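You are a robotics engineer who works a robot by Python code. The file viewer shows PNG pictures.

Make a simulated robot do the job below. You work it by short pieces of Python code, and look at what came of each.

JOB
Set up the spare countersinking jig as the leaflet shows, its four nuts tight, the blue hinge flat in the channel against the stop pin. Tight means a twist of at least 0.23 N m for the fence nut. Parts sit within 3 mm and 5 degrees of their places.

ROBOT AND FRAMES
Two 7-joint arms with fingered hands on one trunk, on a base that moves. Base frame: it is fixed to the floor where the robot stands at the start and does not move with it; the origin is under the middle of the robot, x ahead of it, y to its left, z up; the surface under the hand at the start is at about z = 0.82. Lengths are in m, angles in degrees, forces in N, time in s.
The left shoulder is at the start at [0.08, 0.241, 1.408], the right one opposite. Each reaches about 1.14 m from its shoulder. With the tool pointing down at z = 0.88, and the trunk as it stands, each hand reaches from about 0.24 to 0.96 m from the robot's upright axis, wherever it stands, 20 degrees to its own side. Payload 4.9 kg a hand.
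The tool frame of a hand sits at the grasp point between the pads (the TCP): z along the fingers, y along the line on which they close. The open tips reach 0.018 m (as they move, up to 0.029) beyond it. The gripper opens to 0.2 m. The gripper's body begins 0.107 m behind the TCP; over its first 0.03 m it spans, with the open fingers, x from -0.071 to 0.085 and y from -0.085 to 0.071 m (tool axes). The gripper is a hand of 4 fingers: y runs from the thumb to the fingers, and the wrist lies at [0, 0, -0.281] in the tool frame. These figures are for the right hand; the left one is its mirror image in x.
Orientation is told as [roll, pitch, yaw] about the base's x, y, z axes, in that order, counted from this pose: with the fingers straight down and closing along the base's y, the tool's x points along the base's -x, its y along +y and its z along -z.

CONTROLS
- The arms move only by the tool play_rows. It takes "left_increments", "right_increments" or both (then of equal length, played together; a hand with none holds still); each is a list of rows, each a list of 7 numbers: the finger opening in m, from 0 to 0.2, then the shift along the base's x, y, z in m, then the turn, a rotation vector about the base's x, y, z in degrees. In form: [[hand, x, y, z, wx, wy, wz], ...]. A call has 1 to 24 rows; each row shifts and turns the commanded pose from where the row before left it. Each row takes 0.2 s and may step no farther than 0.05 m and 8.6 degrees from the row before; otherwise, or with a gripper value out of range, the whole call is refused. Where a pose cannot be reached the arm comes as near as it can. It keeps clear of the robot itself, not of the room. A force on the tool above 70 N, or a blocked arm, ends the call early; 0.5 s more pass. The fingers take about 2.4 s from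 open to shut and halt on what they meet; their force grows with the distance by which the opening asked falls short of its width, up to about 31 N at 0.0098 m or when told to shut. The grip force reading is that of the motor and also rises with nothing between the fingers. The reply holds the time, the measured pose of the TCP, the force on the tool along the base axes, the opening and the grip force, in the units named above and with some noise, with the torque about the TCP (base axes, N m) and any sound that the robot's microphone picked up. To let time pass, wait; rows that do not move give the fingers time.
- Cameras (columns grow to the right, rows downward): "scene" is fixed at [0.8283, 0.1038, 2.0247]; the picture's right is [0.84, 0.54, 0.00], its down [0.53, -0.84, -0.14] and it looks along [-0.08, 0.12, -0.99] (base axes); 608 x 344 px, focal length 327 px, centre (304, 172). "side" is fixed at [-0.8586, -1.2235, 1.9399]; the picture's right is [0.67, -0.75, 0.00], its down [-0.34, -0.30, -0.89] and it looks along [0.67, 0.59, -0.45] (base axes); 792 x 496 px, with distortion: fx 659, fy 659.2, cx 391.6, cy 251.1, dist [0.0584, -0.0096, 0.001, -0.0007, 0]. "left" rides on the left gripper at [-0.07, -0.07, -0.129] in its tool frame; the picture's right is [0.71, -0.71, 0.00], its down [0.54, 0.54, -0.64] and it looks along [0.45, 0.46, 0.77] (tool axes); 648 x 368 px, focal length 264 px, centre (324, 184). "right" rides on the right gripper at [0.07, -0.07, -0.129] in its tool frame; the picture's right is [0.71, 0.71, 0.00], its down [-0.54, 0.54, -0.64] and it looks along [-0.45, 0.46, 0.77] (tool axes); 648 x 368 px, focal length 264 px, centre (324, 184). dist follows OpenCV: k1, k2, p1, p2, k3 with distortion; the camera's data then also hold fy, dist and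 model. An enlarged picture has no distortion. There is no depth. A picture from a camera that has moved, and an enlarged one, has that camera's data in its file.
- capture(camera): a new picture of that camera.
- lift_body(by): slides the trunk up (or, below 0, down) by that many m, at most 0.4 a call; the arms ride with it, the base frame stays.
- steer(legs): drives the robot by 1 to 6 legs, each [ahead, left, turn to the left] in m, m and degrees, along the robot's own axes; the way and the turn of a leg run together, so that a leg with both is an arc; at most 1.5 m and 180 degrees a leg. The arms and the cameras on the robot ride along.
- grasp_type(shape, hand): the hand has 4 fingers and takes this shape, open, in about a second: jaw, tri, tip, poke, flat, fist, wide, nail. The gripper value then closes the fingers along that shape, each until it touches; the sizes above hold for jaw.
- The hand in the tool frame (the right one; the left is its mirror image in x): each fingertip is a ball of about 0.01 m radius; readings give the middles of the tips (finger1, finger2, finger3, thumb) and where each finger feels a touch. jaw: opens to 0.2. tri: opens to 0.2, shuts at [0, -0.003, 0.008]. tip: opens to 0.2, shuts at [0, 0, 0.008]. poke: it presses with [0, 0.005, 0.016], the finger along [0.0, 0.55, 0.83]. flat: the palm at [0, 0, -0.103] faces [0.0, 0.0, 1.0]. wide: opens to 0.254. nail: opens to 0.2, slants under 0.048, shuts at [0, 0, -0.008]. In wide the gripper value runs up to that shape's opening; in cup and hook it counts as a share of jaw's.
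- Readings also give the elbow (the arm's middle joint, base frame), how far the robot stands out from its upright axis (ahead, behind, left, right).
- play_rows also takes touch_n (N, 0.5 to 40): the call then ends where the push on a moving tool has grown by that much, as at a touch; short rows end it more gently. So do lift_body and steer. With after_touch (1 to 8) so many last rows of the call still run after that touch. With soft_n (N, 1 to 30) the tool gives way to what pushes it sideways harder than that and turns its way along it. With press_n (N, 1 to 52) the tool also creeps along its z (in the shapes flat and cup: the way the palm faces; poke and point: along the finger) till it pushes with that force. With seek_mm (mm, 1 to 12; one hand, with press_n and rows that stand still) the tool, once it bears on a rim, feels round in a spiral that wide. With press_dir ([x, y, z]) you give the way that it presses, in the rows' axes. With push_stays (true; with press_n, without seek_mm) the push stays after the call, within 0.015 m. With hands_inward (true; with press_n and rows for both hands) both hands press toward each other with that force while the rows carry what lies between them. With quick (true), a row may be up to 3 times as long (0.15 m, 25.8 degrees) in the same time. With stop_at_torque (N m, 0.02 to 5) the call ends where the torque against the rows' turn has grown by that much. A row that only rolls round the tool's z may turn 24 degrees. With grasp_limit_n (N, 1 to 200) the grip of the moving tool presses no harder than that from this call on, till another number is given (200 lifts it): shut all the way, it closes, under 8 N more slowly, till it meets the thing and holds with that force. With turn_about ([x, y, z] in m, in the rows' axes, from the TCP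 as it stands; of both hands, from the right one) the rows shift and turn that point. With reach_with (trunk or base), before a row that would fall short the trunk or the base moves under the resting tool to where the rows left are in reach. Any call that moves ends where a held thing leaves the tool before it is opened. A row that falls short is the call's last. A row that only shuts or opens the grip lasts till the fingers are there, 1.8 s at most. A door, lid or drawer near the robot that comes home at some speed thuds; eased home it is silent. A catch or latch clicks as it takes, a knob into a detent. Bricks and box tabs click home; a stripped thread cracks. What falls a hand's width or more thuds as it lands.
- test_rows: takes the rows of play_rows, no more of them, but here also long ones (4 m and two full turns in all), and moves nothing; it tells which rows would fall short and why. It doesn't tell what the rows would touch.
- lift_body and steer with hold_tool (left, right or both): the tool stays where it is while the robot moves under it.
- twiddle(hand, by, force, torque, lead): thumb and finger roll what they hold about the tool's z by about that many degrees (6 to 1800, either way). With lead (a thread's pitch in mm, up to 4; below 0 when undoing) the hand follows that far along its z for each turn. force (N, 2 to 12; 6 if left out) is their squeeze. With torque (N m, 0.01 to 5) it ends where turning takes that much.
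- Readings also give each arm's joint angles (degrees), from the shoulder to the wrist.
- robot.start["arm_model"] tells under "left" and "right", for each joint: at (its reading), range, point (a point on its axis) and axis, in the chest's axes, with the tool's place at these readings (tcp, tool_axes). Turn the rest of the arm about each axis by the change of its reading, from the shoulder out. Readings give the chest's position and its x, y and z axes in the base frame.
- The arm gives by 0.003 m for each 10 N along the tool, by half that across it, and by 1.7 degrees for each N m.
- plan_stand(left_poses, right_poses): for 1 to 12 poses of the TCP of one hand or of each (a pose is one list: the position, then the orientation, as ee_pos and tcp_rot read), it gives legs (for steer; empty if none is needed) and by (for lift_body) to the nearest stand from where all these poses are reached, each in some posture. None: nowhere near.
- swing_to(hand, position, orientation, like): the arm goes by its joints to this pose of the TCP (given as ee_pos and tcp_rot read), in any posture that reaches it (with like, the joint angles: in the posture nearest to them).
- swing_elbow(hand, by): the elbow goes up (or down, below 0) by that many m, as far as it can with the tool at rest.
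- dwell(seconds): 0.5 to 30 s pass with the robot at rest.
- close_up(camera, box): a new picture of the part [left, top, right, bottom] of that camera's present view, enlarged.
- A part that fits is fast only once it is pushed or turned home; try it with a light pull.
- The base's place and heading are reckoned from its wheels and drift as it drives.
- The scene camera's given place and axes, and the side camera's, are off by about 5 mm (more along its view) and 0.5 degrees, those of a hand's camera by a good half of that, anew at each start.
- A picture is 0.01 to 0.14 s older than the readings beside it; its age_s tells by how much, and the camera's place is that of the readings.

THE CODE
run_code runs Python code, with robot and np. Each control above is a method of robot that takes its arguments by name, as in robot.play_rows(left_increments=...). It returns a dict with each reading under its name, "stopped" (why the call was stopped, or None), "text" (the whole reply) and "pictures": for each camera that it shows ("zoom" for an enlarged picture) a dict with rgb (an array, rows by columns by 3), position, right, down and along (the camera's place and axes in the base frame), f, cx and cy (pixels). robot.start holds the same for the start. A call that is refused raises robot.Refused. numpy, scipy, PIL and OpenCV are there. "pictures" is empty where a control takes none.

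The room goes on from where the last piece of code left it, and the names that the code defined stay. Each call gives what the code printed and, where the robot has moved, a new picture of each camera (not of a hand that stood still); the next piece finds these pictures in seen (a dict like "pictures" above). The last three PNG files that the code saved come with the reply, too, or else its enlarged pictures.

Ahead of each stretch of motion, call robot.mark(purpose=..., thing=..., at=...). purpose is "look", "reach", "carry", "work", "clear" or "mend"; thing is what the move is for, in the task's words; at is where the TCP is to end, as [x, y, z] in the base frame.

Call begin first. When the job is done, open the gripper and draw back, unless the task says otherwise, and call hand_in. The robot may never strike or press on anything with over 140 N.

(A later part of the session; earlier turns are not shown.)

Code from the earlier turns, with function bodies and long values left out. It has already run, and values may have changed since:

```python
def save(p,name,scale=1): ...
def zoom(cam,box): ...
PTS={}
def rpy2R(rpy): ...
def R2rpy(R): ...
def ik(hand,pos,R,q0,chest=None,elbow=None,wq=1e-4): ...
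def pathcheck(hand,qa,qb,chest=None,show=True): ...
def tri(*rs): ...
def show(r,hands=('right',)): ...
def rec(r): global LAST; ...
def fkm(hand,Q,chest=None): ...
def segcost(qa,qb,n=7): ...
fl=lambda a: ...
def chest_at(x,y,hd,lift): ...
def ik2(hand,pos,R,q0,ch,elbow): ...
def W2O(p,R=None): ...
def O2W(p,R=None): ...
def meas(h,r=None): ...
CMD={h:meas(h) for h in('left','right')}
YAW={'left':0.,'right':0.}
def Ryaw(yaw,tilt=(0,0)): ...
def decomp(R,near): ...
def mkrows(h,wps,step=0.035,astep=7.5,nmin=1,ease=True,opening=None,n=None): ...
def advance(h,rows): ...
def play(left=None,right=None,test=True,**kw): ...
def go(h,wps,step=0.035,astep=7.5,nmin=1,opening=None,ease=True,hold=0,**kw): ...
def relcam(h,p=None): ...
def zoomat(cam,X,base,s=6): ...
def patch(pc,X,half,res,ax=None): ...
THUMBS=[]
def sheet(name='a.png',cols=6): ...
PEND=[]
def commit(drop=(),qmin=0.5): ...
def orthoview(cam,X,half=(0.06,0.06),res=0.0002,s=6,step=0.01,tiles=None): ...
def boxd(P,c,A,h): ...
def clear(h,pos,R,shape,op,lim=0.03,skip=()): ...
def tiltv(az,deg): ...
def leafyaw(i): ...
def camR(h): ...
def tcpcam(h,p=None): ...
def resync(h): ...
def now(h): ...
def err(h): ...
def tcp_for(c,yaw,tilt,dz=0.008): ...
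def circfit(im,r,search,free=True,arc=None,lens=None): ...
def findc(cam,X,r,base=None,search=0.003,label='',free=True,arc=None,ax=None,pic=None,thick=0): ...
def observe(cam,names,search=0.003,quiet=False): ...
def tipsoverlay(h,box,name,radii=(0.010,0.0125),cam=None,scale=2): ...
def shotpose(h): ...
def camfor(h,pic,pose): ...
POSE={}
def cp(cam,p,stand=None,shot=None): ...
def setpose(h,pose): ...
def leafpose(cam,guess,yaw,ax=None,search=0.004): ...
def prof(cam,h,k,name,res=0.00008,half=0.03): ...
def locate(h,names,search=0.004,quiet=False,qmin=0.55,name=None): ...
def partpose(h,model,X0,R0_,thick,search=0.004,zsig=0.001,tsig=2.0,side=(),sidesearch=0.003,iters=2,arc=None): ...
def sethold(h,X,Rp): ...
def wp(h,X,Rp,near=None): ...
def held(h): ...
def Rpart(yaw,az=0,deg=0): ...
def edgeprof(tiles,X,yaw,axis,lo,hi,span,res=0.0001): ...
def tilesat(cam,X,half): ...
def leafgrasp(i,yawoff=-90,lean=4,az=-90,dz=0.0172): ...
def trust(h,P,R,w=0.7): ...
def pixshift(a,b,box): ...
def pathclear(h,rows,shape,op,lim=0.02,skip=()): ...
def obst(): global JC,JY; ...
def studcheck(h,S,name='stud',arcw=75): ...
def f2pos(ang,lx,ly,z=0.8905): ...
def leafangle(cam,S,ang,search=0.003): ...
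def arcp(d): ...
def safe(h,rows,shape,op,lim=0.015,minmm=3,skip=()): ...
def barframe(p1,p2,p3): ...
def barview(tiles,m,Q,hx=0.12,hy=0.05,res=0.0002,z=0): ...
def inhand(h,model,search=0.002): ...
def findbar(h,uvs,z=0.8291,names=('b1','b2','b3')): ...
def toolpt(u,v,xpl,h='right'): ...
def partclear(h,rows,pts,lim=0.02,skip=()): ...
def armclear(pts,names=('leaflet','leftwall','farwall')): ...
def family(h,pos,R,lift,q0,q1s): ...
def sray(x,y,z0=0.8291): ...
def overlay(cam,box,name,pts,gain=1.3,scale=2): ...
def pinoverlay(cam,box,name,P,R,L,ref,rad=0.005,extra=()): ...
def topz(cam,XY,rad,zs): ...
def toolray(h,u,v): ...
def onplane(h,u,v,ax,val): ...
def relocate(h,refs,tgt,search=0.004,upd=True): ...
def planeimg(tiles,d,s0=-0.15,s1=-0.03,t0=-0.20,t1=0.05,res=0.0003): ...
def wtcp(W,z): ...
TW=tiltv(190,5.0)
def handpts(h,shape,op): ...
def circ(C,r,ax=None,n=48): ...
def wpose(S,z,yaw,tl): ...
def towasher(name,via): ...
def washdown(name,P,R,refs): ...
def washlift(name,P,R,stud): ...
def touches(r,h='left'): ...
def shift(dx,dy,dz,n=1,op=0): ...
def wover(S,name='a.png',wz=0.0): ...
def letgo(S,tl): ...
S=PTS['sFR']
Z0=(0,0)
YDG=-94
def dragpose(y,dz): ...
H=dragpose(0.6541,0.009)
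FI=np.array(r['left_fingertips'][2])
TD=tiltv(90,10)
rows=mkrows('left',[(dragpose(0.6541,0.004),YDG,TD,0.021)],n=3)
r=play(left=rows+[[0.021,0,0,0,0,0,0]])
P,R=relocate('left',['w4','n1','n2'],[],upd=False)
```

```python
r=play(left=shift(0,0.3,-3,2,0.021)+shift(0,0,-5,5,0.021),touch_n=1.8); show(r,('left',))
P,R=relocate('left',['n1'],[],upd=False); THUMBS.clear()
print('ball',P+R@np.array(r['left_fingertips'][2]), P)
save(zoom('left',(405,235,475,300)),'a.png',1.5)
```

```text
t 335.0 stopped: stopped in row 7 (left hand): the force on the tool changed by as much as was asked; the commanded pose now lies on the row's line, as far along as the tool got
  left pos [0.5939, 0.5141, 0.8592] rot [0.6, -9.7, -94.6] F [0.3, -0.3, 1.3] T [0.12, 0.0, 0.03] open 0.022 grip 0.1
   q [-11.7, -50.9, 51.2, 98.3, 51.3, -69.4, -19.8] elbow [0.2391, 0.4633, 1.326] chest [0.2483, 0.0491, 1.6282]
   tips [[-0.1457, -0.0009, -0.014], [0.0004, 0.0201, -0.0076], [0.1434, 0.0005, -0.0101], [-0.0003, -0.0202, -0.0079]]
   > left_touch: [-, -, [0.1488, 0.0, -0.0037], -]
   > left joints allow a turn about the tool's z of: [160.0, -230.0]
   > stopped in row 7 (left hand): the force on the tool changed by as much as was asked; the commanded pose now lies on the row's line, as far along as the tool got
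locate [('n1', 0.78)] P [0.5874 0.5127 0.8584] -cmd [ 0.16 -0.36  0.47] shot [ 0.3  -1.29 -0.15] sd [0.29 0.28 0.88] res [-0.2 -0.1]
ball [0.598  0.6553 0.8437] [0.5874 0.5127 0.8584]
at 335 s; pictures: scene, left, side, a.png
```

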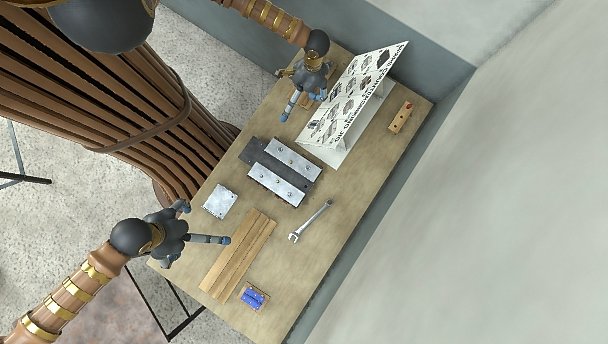

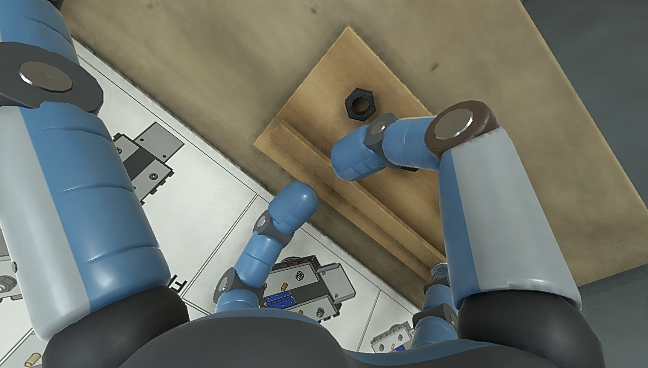

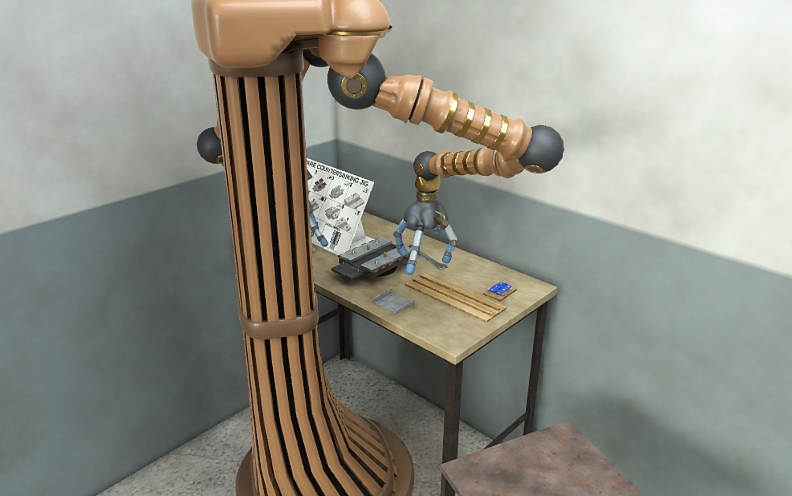

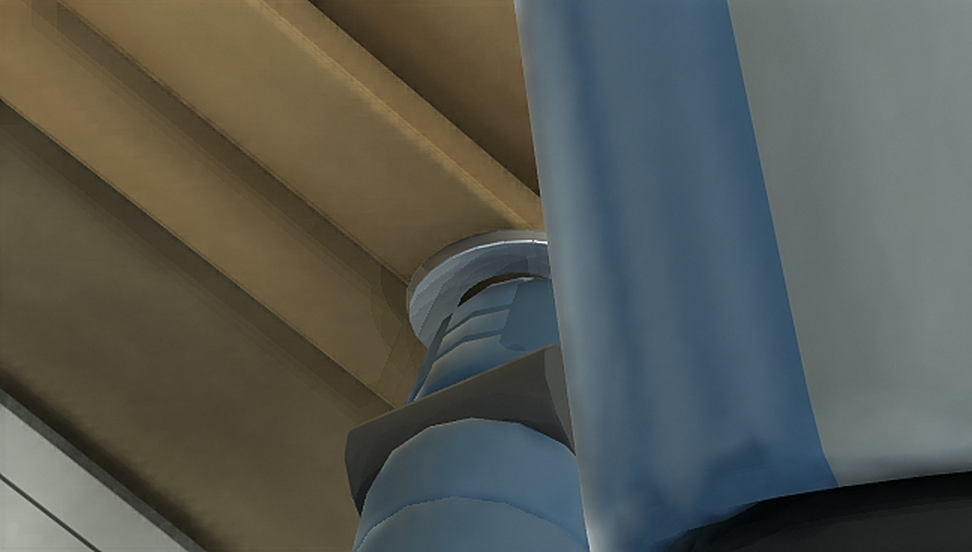

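```python
robot.mark(purpose='work',thing='washer',at=list(W2O(dragpose(0.592,0))))
rows=[]
for k in(3,6,8,9,9,9,8,6,4,1): rows+=shift(0,-k,0,1,0.021)
r=play(left=rows,press_n=1.6,press_dir=[0,0,-1]); show(r,('left',))
P,R=relocate('left',['n1','n2'],[],upd=False); THUMBS.clear()
print('ball',P+R@np.array(r['left_fingertips'][2]), P)
save(zoom('left',(405,235,475,300)),'a.png',1.5)
```

```text
t 337.5 stopped: None
  left pos [0.5938, 0.4494, 0.857] rot [0.6, -9.7, -94.7] F [-0.8, 0.1, 0.4] T [0.15, -0.02, 0.04] open 0.022 grip 0.0
   q [-8.0, -49.8, 44.5, 104.4, 45.4, -69.7, -13.4] elbow [0.2236, 0.4411, 1.321] chest [0.2482, 0.0486, 1.6282]
   tips [[-0.1457, -0.0009, -0.014], [0.0004, 0.0201, -0.0076], [0.1455, -0.0009, -0.0132], [-0.0003, -0.0202, -0.0079]]
   > left_touch: [-, -, [0.1456, 0.0012, -0.0051], -]
   > left joints allow a turn about the tool's z of: [180.0, -70.0]
Traceback (most recent call last):
  File "code197", line 5, in <module>
    P,R=relocate('left',['n1','n2'],[],upd=False); THUMBS.clear()
        ~~~~~~~~^^^^^^^^^^^^^^^^^^^^^^^^^^^^^^^^^
  File "code170", line 2, in relocate
    P,R=locate(h,refs,search); PEND.clear()
        ~~~~~~^^^^^^^^^^^^^^^
  File "code38", line 16, in locate
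    oo,Rc=campose(obs[0]['pic'],np.zeros(6),STAND[CURSTAND],s.x); R=Rc@camR(h).T; P=oo-R@MOUNT[h]
                  ~~~^^^
IndexError: list index out of range
at 338 s; pictures: scene, left, side, 1603_zoom.png, 1604_zoom.png
```

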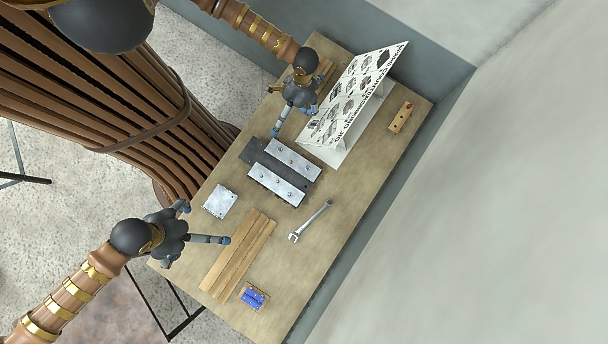

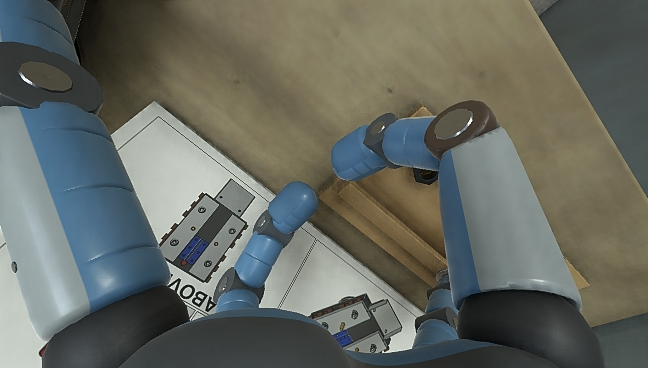

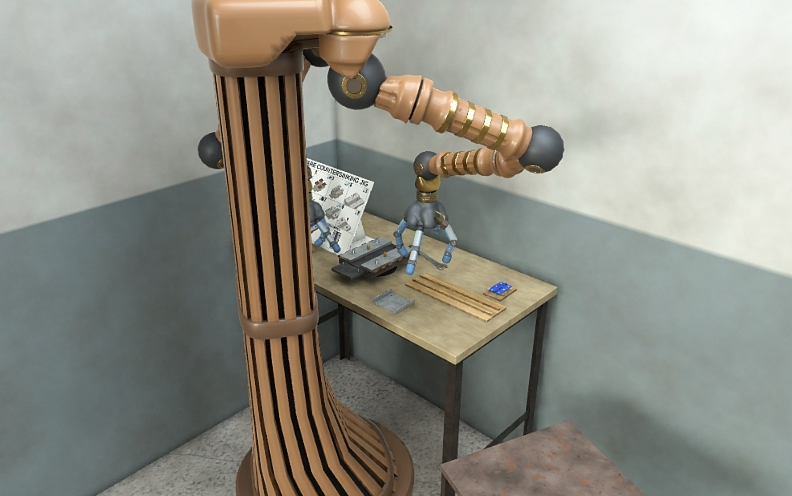

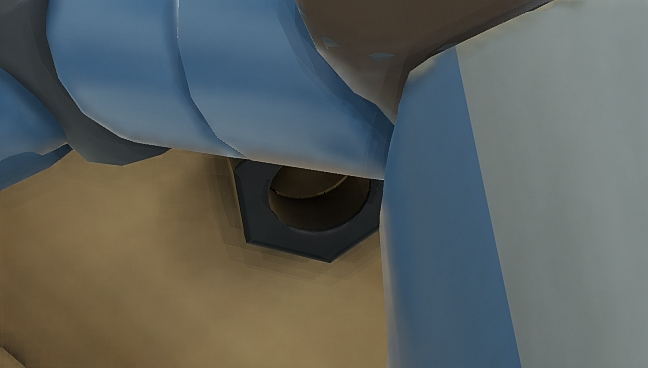

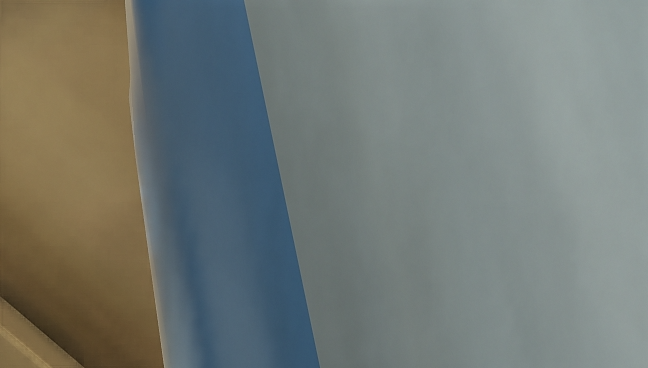

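```python
PEND.clear(); THUMBS.clear(); POSE.pop('left',None)
P,R=now('left'); print('ball',P+R@np.array(r['left_fingertips'][2]), P)
save(zoom('left',(405,245,475,305)),'a.png',1.5)
```

```text
ball [0.5981 0.5957 0.8431] [0.5886 0.4505 0.8556]
at 338 s; pictures: a.png
```

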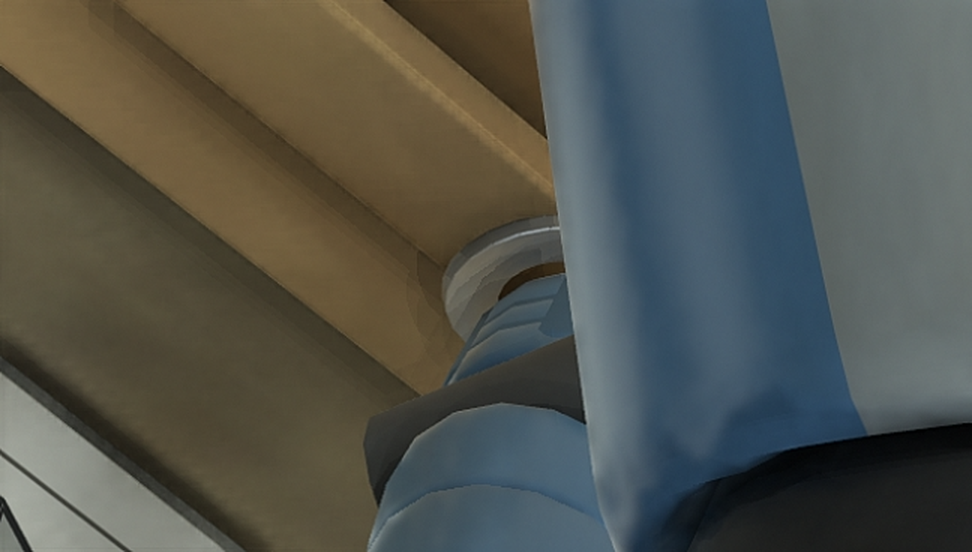

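```python
PTS['w4']=np.array([0.5975,0.594,0.8368]); W=PTS['w4']
robot.mark(purpose='reach',thing='washer',at=list(W2O(wtcp(W,0.8356))))
p0=O2W(*CMD['left'])[0]
rows=shift(0,0,3,1,0.021)+shift(0,0,8,1,0.021)
sv=(CMD['left'],YAW['left']); advance('left',rows)
rows2=mkrows('left',[((p0[0],p0[1]+0.04,0.880),-90,tiltv(100,7),0.021),((0.592,W[1]-0.025,0.880),-81,TW,0.021),(wtcp(W,0.862)-[0.002,0,0],-80,TW,0.021),(wtcp(W,0.848),-80,TW,0.021)],step=0.028,astep=5)
CMD['left'],YAW['left']=sv; rows+=rows2
print(len(rows)); safe('left',rows[2:] and rows,'nail',0.021,0.012,minmm=-1)
r=play(left=rows+[[0.021,0,0,0,0,0,0]]); show(r,('left',))
P,R=relocate('left',['n1','n2','n4'],['w4','n3'],search=0.005); sheet('a.png',8); print(PTS['w4'],PTS['n3'])
```

```text
9
clearance {('wrail', 'idle'): (-1.6, 0), ('wboard', 'idle'): (6.6, 0), ('barL', 'idle'): (7.8, 0), ('leaves', 'idle'): (8.7, 0), ('leaflet', 'finger'): (9.7, 8)}
Traceback (most recent call last):
  File "code199", line 8, in <module>
    print(len(rows)); safe('left',rows[2:] and rows,'nail',0.021,0.012,minmm=-1)
                      ~~~~^^^^^^^^^^^^^^^^^^^^^^^^^^^^^^^^^^^^^^^^^^^^^^^^^^^^^^
  File "code73", line 4, in safe
    if any(v[0]<minmm for v in w.values()): raise RuntimeError('too close')
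                                            ^^^^^^^^^^^^^^^^^^^^^^^^^^^^^^^
RuntimeError: too close
at 338 s; pictures: none, as the robot has not moved
```

```python
r=play(left=rows+[[0.021,0,0,0,0,0,0]]); show(r,('left',))
P,R=relocate('left',['n1','n2','n4'],['w4','n3'],search=0.005); sheet('a.png',8); print(PTS['w4'],PTS['n3'])
```

```text
t 340.4 stopped: None
  left pos [0.6026, 0.5941, 0.8502] rot [5.6, -0.4, -80.8] F [-0.3, 0.0, 0.1] T [-0.03, -0.01, -0.01] open 0.022 grip 0.1
   q [-7.7, -47.8, 55.2, 94.7, 42.4, -63.0, -11.5] elbow [0.2322, 0.4383, 1.3119] chest [0.2479, 0.0487, 1.6282]
   tips [[-0.1457, -0.0009, -0.014], [0.0004, 0.0201, -0.0076], [0.1455, -0.0009, -0.0132], [-0.0003, -0.0202, -0.0079]]
   > left joints allow a turn about the tool's z of: [180.0, -230.0]
locate [('n2', 0.83), ('n4', 0.81)] P [0.5957 0.5929 0.8506] -cmd [-1.39 -1.13  2.64] shot [ 1.08 -2.08  0.8 ] sd [0.2  0.24 0.38] res [-0.4 -0.4  0.1  0.4]
left w4 d mm [0.48 3.19] r 5.3 q 0.85
left n3 d mm [ 2.41 -5.18] r 5.26 q 0.43
[0.598  0.5972 0.8368] [0.5479 0.6042 0.8351]
at 340 s; pictures: scene, left, side, a.png
```

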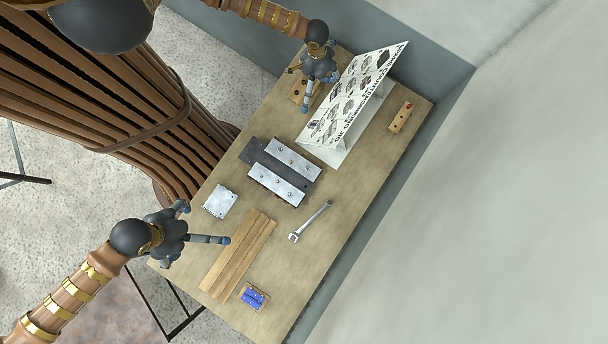

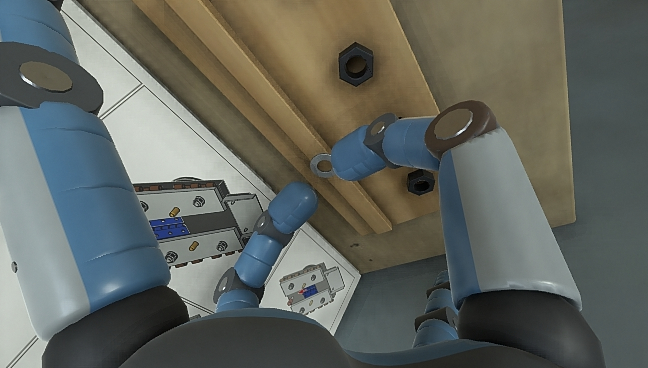

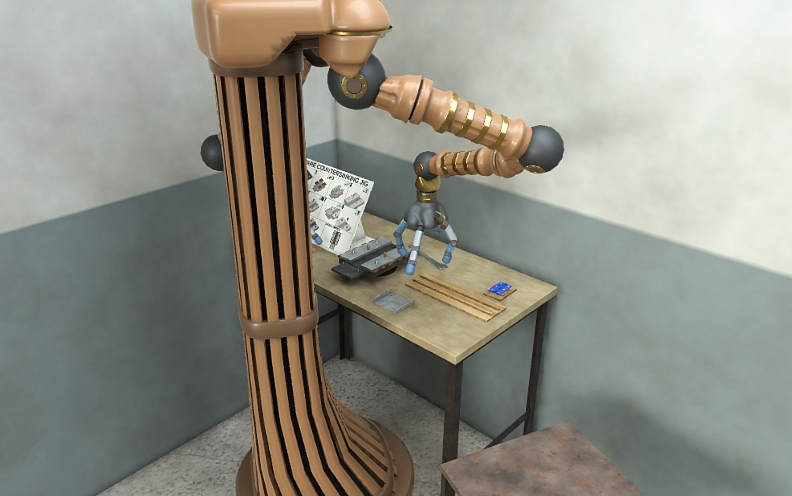

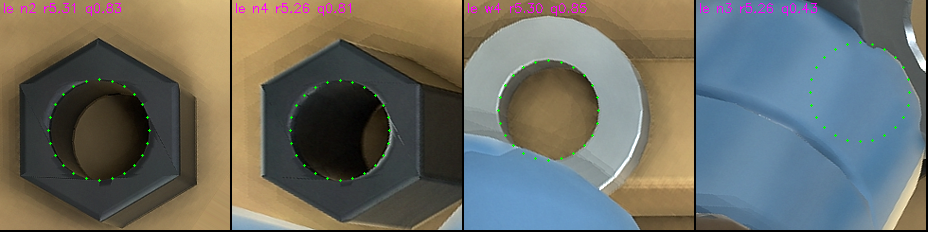

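```python
P,R=washdown('w4',P,R,['n2','n4','w4'])
```

```text
t 342.1 stopped: None
  left pos [0.6044, 0.598, 0.8347] rot [4.8, -0.2, -80.3] F [-0.1, -1.0, -1.0] T [0.0, 0.0, 0.0] open 0.022 grip 0.0
   q [-9.1, -46.5, 55.7, 92.1, 41.6, -62.7, -11.2] elbow [0.2423, 0.4391, 1.3037] chest [0.2483, 0.0492, 1.6282]
   tips [[-0.1457, -0.0009, -0.014], [0.0004, 0.0201, -0.0076], [0.1455, -0.0009, -0.0132], [-0.0003, -0.0202, -0.0079]]
   > left_mean force: [0.22, -0.07, -0.03]
   > right_mean force: [0.32, 0.16, -0.37]
   > left joints allow a turn about the tool's z of: [180.0, -230.0]
locate [('n2', 0.86), ('n4', 0.85), ('w4', 0.99)] P [0.5985 0.5963 0.8355] -cmd [ 0.96 -0.87 -0.48] shot [ 1.09 -1.58  0.68] sd [0.18 0.21 0.29] res [-0.6 -0.3  0.2 -0.1  0.2  0.4]
left w4 d mm [-0.04 -0.08] r 5.3 q 1.0
[0.6226 0.4526 0.8498]
[0.6176 0.6002 0.8447]
[0.5705 0.7391 0.8482]
[0.5781 0.5923 0.8417]
washer in tool [ 0.95 -0.29 -1.31]
at 342 s; pictures: scene, left, side, a.png
```

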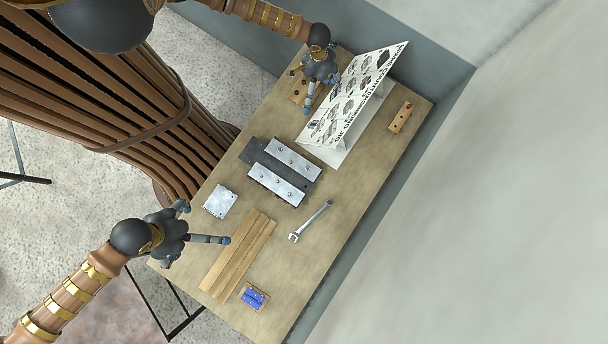

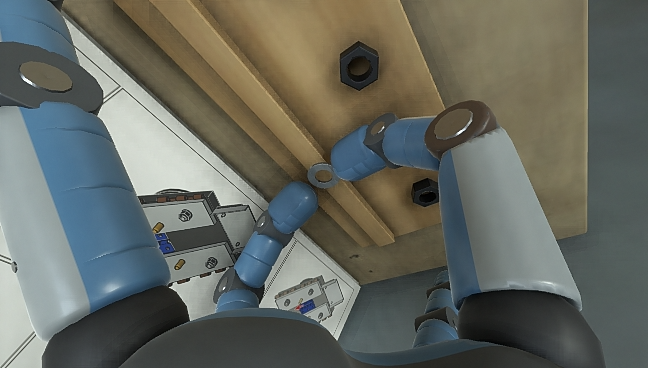

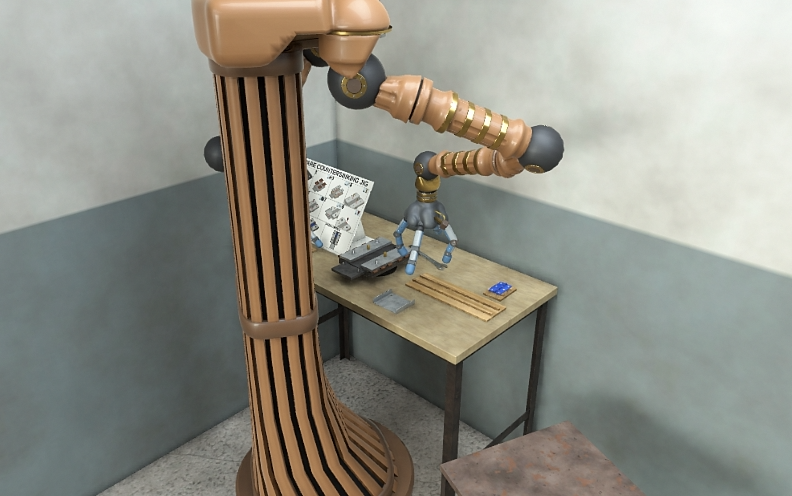

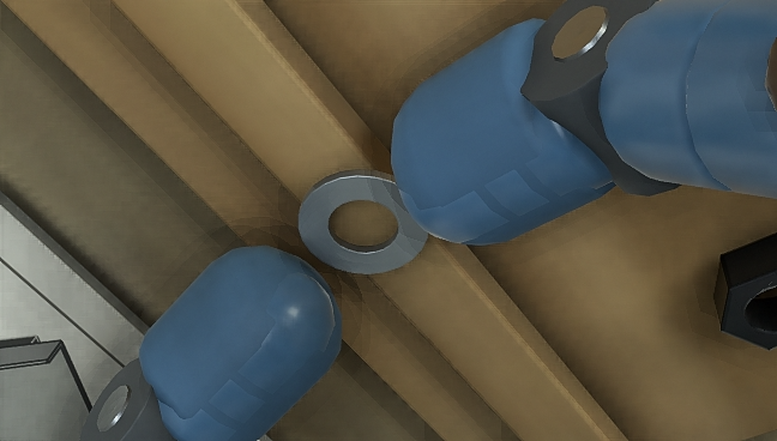

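```python
r=washlift('w4',P,R,'sNR'); T=touches(r); print(T)
assert T[1] is not None and T[3] is not None
S=PTS['sNR']; WH=np.array([0.0003,0.0003,0])
rows=mkrows('left',[((0.594,0.555,0.912),-80,tiltv(190,4),0),((0.600,0.37,0.932),-66,tiltv(200,2),0),((0.612,0.25,0.934),-43,Z0,0),((S[0]-0.001,S[1]+0.012,0.926),-36,Z0,0),(wpose(S,0.899,-36,Z0),-36,Z0,0)],step=0.038,astep=7)
print(len(rows)); safe('left',rows,'nh',0.011,0.015,minmm=4)
r=play(left=rows+[[0,0,0,0,0,0,0]]); show(r,('left',))
P,R,Wc=wover(S)
```

```text
t 344.6 stopped: None
  left pos [0.6007, 0.5972, 0.8644] rot [4.8, -0.2, -80.3] F [0.6, -0.3, -0.3] T [-0.01, -0.03, 0.02] open 0.0132 grip 5.1
   q [-7.7, -48.5, 56.0, 96.7, 42.4, -65.4, -10.2] elbow [0.2293, 0.4382, 1.3125] chest [0.2482, 0.0492, 1.6282]
   tips [[-0.1231, -0.0006, 0.003], [0.0004, 0.0152, -0.0098], [0.1214, 0.0001, 0.0027], [0.0003, -0.0163, -0.0092]]
   > left_touch: [-, [0.0003, 0.0087, -0.001], -, [0.0, -0.0094, -0.0006]]
   > left joints allow a turn about the tool's z of: [180.0, -230.0]
[None, [0.0003, 0.0087, -0.001], None, [0.0, -0.0094, -0.0006]]
14
clearance {('sNR', 'tip'): (6.1, 13)}
t 348.0 stopped: None
  left pos [0.6205, 0.1579, 0.8992] rot [0.2, 0.3, -36.9] F [0.4, 0.2, -0.1] T [0.03, 0.01, -0.01] open 0.012 grip 5.0
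   q [9.1, -36.4, 4.2, 123.1, 2.1, -86.9, 74.4] elbow [0.236, 0.3056, 1.2441] chest [0.2462, 0.0469, 1.6293]
   tips [[-0.1208, -0.0003, 0.0042], [0.0001, 0.0153, -0.0087], [0.1215, 0.0004, 0.0043], [0.0002, -0.0154, -0.0086]]
   > left_touch: [-, [0.0002, 0.009, -0.0004], -, [0.0, -0.0094, -0.0009]]
   > left joints allow a turn about the tool's z of: [330.0, 0.0]
P [0.6181 0.1579 0.8973] washer [0.6181 0.1579 0.8973] in hand [ 0.04 -0.05 -0.  ] q 0.56 washer-stud mm [-2.01 -0.35  6.97]
at 348 s; pictures: scene, left, side, a.png
```

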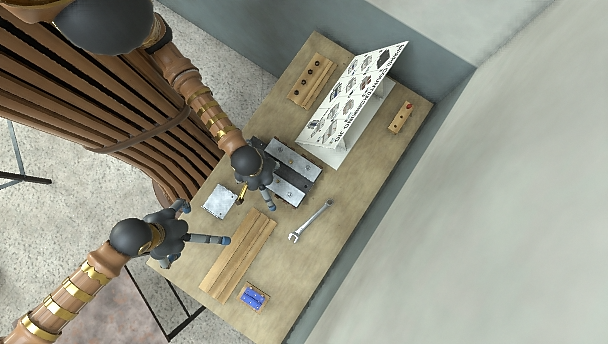

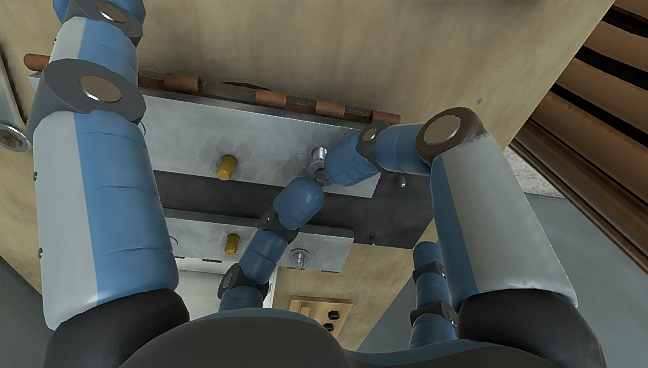

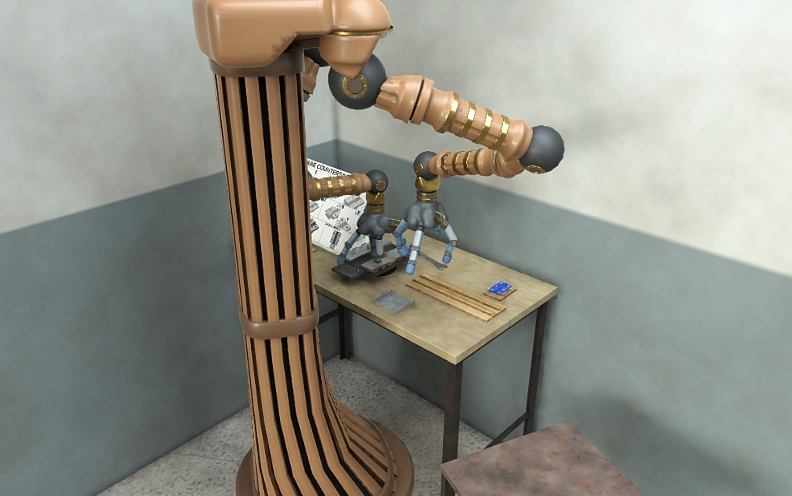

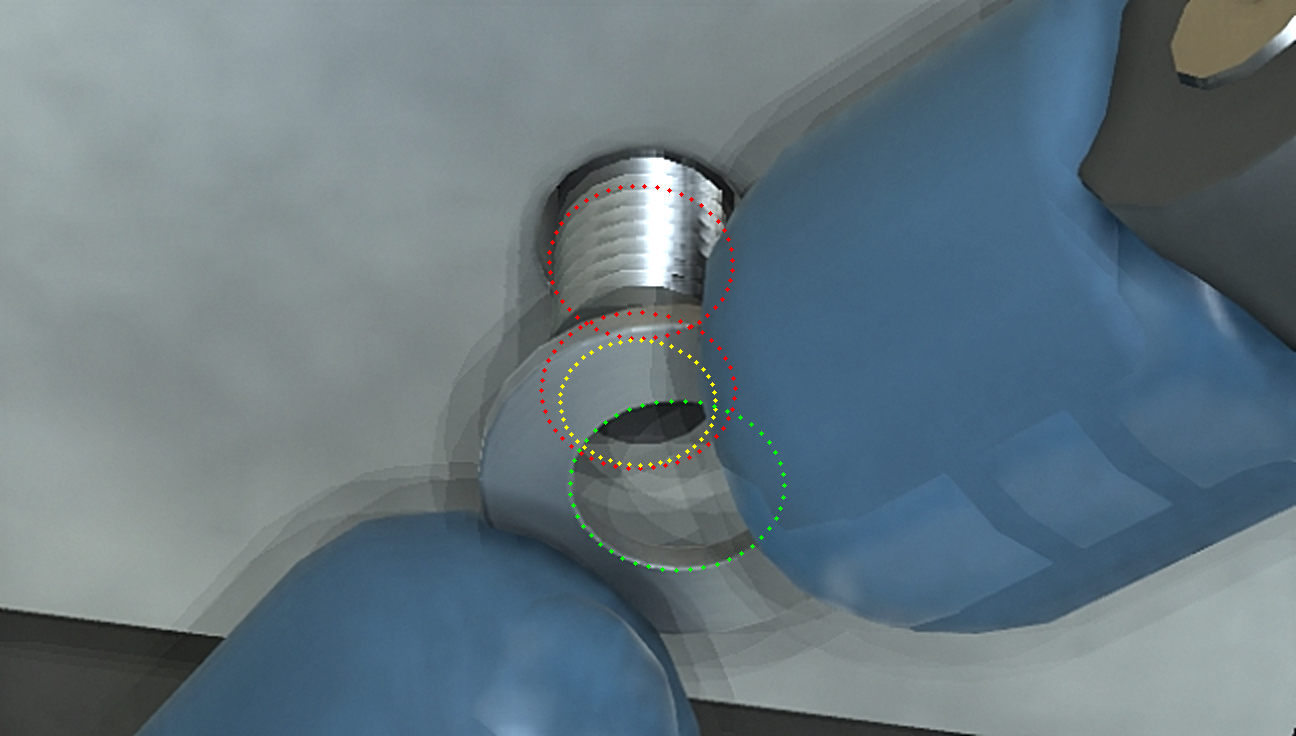

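```python
r=play(left=shift(1.7,0.3,-5.8,3)+shift(0,0,0),touch_n=2.5); show(r,('left',))
P,R,Wc=wover(S,wz=-0.0007)
```

```text
t 349.1 stopped: None
  left pos [0.6216, 0.1584, 0.8941] rot [0.4, 0.3, -36.9] F [0.0, 0.6, -0.5] T [0.03, -0.02, 0.02] open 0.012 grip 5.2
   q [9.1, -36.0, 4.4, 122.3, 2.3, -86.4, 74.2] elbow [0.2388, 0.3027, 1.2418] chest [0.2464, 0.0467, 1.6293]
   tips [[-0.1208, -0.0003, 0.0042], [0.0001, 0.0153, -0.0087], [0.1215, 0.0004, 0.0043], [0.0002, -0.0154, -0.0086]]
   > left_touch: [-, [0.0003, 0.0092, -0.0003], -, [0.0005, -0.0087, -0.0019]]
   > left joints allow a turn about the tool's z of: [330.0, 0.0]
P [0.6199 0.1585 0.8925] washer [0.6199 0.158  0.8932] in hand [-0.3  -0.45 -0.7 ] q 0.58 washer-stud mm [-0.18 -0.27  2.89]
at 349 s; pictures: scene, left, side, a.png
```

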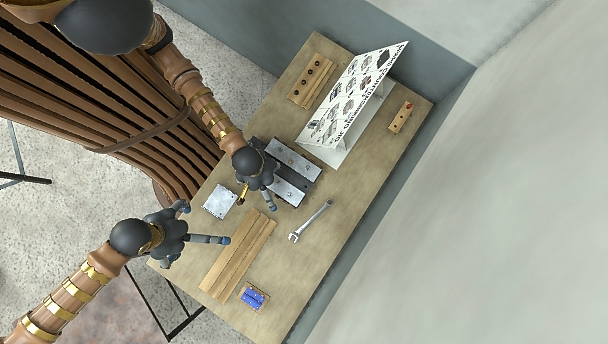

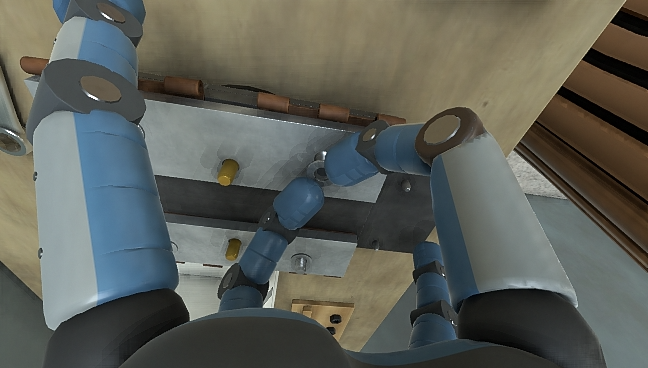

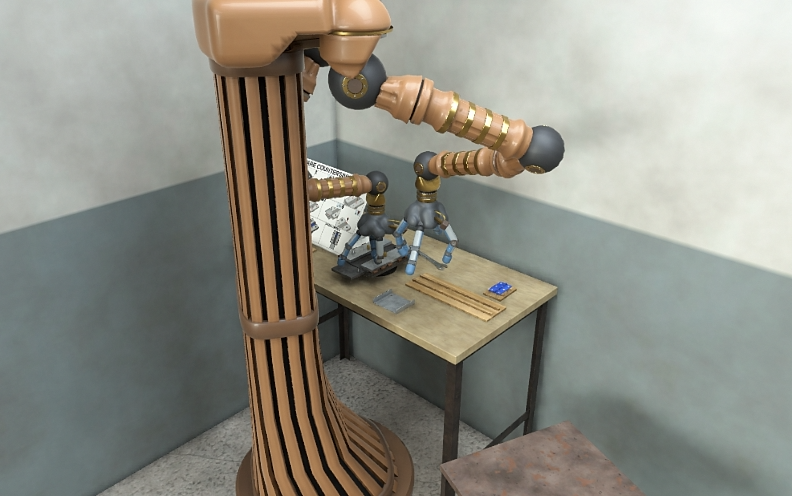

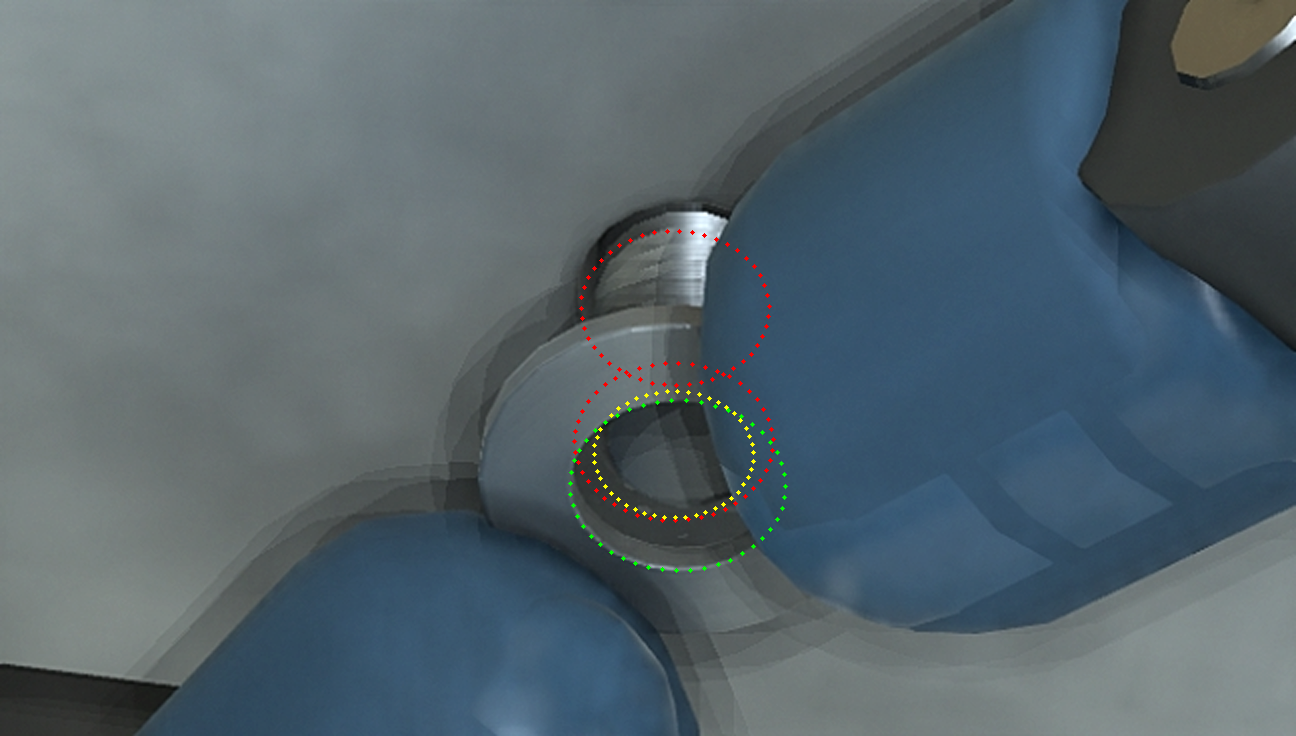

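```python
r=play(left=shift(-0.1,0,-7,5)+shift(0,0,0),touch_n=2.5); show(r,('left',))
P,R,Wc=wover(S,wz=-0.0007)
```

```text
t 350.4 stopped: stopped in row 4 (left hand): the force on the tool changed by as much as was asked; the commanded pose now lies on the row's line, as far along as the tool got
  left pos [0.6231, 0.1574, 0.89] rot [0.4, 0.4, -36.9] F [0.2, -0.6, 1.4] T [0.01, -0.01, 0.01] open 0.0122 grip 5.5
   q [9.2, -35.9, 4.4, 121.8, 2.3, -86.0, 74.1] elbow [0.2384, 0.2988, 1.2412] chest [0.2464, 0.0466, 1.6293]
   tips [[-0.1208, -0.0003, 0.0042], [0.0011, 0.015, -0.0078], [0.1215, 0.0004, 0.0043], [0.0002, -0.0154, -0.0086]]
   > left_touch: [-, [-0.0004, 0.0095, -0.0001], -, [0.0005, -0.0086, -0.0012]]
   > left joints allow a turn about the tool's z of: [330.0, 0.0]
   > stopped in row 4 (left hand): the force on the tool changed by as much as was asked; the commanded pose now lies on the row's line, as far along as the tool got
P [0.621  0.1585 0.889 ] washer [0.6208 0.1581 0.8897] in hand [-0.12 -0.41 -0.7 ] q 0.53 washer-stud mm [ 0.75 -0.2  -0.59]
at 350 s; pictures: scene, left, side, a.png
```

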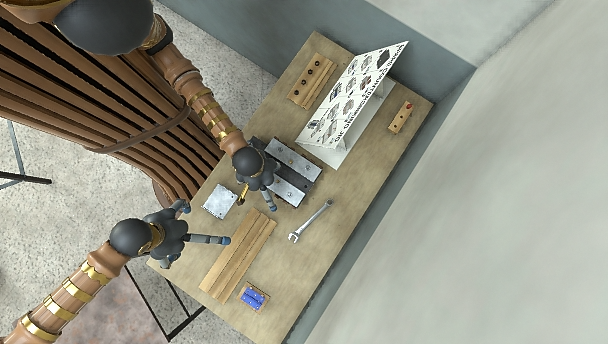

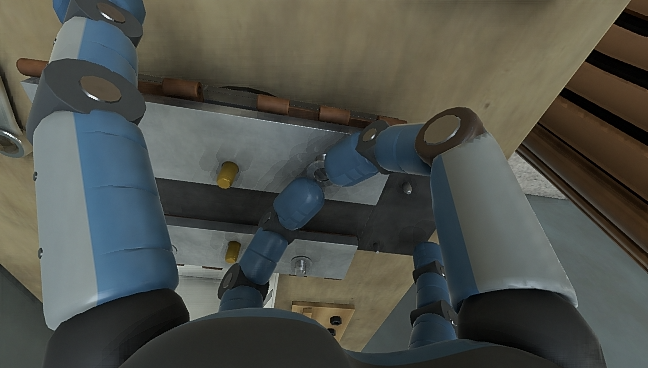

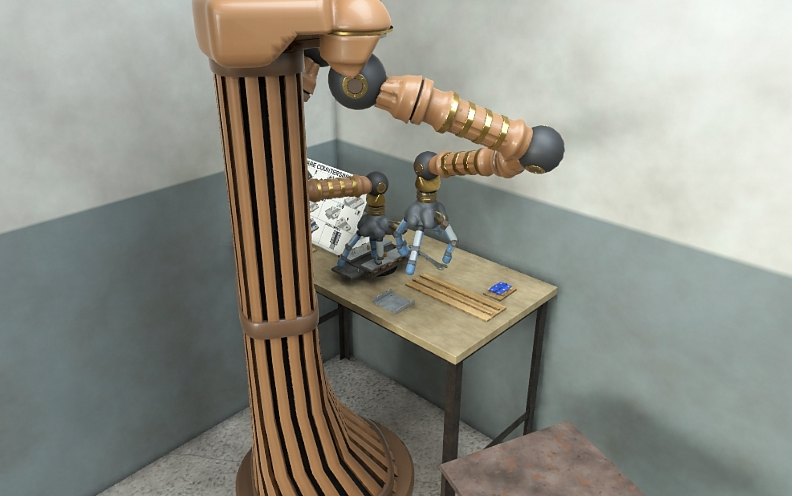

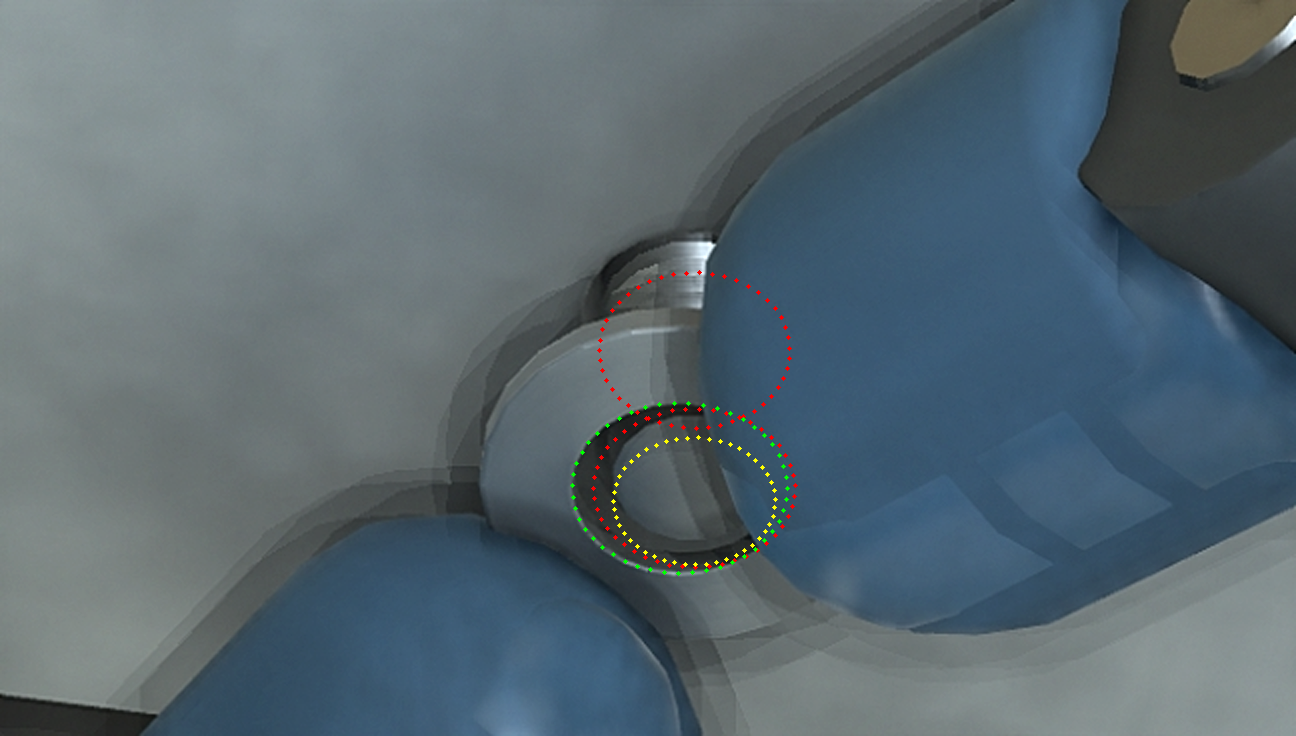

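```python
r=play(left=shift(-0.6,0,-1.2)+shift(0,0,-1.0))
r=letgo(S,Z0)
TN=tiltv(210,1.5); ON=0.027
def ntcp(N,z): return np.array([N[0],N[1],z])
for n,yw in(('n1',-60),('n2',-60),('n3',-60),('n4',-55)): print(n,clear('left',ntcp(PTS[n],0.830),Ryaw(yw,TN),'nail',ON,0.010))
def tonut(name,via,yw=-60):
    N=PTS[name]
    robot.mark(purpose='reach',thing='nut',at=list(W2O(ntcp(N,0.830))))
    rows=mkrows('left',via+[((N[0]+0.004,N[1]-0.03,0.895),yw,TN,ON),(ntcp(N,0.868),yw,TN,ON),(ntcp(N,0.847),yw,TN,ON)],step=0.035,astep=7.5)
    print(len(rows)); safe('left',rows,'nail',ON,0.012,minmm=4)
    r=play(left=rows+[[ON,0,0,0,0,0,0]]); show(r,('left',)); return r
r=tonut('n1',[((0.612,0.20,0.924),-38,Z0,0.024),((0.575,0.35,0.922),-50,Z0,ON)])
P,R=relocate('left',['n1','n2','n4'],['n3'],search=0.005); sheet('a.png',8)
```

```text
t 352.8 stopped: None
  left pos [0.6223, 0.1573, 0.9108] rot [0.4, 0.3, -36.9] F [0.3, 0.4, -0.9] T [0.0, 0.01, 0.02] open 0.021 grip 0.1
   q [9.4, -36.5, 4.2, 124.9, 2.2, -88.5, 74.1] elbow [0.2369, 0.3046, 1.2445] chest [0.2462, 0.0467, 1.6293]
   tips [[-0.1463, -0.0002, -0.0132], [0.0007, 0.0192, -0.0072], [0.146, 0.0008, -0.0125], [0.0001, -0.0201, -0.0085]]
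   > left joints allow a turn about the tool's z of: [330.0, 0.0]
n1 [('wboard', 'tip', -1.7), ('wrail', 'tip', 3.3), ('wrail', 'finger', 4.6), ('table', 'tip', 5.4)]
n2 [('wboard', 'tip', -1.7), ('wrail', 'tip', 2.5), ('wrail', 'finger', 4.5), ('table', 'tip', 5.4)]
n3 [('wboard', 'tip', -1.7), ('wrail', 'tip', 3.1), ('wboard', 'idle', 3.4), ('wrail', 'finger', 4.5), ('table', 'tip', 5.4), ('wrail', 'idle', 5.8)]
n4 [('wboard', 'tip', -1.7), ('wrail', 'tip', 1.9), ('wrail', 'finger', 4.5), ('table', 'tip', 5.4), ('leaflet', 'idle', 5.7), ('wboard', 'idle', 8.7), ('lbase', 'idle', 9.7)]
13
clearance {}
t 356.0 stopped: None
  left pos [0.5535, 0.5049, 0.8491] rot [1.4, 0.2, -60.6] F [0.2, 0.3, -0.7] T [-0.02, -0.01, -0.01] open 0.0254 grip 0.0
   q [-0.5, -51.1, 42.1, 105.3, 33.9, -65.5, 19.3] elbow [0.1891, 0.4119, 1.324] chest [0.2471, 0.0474, 1.6275]
   tips [[-0.1463, -0.0002, -0.0132], [0.0008, 0.0219, -0.0075], [0.1457, 0.0007, -0.0131], [0.0001, -0.0232, -0.0081]]
   > left joints allow a turn about the tool's z of: [210.0, -30.0]
locate [('n1', 0.74), ('n2', 0.76), ('n4', 0.86)] P [0.5485 0.504  0.8491] -cmd [ 0.9  -0.37  2.09] shot [ 1.11 -0.98 -0.48] sd [0.25 0.34 0.42] res [ 1.2 -0.7 -1.1  0.7 -0.3 -0.1]
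left n3 d mm [-0.14 -0.11] r 5.31 q 0.83
at 356 s; pictures: scene, left, side, b.png, a.png
```

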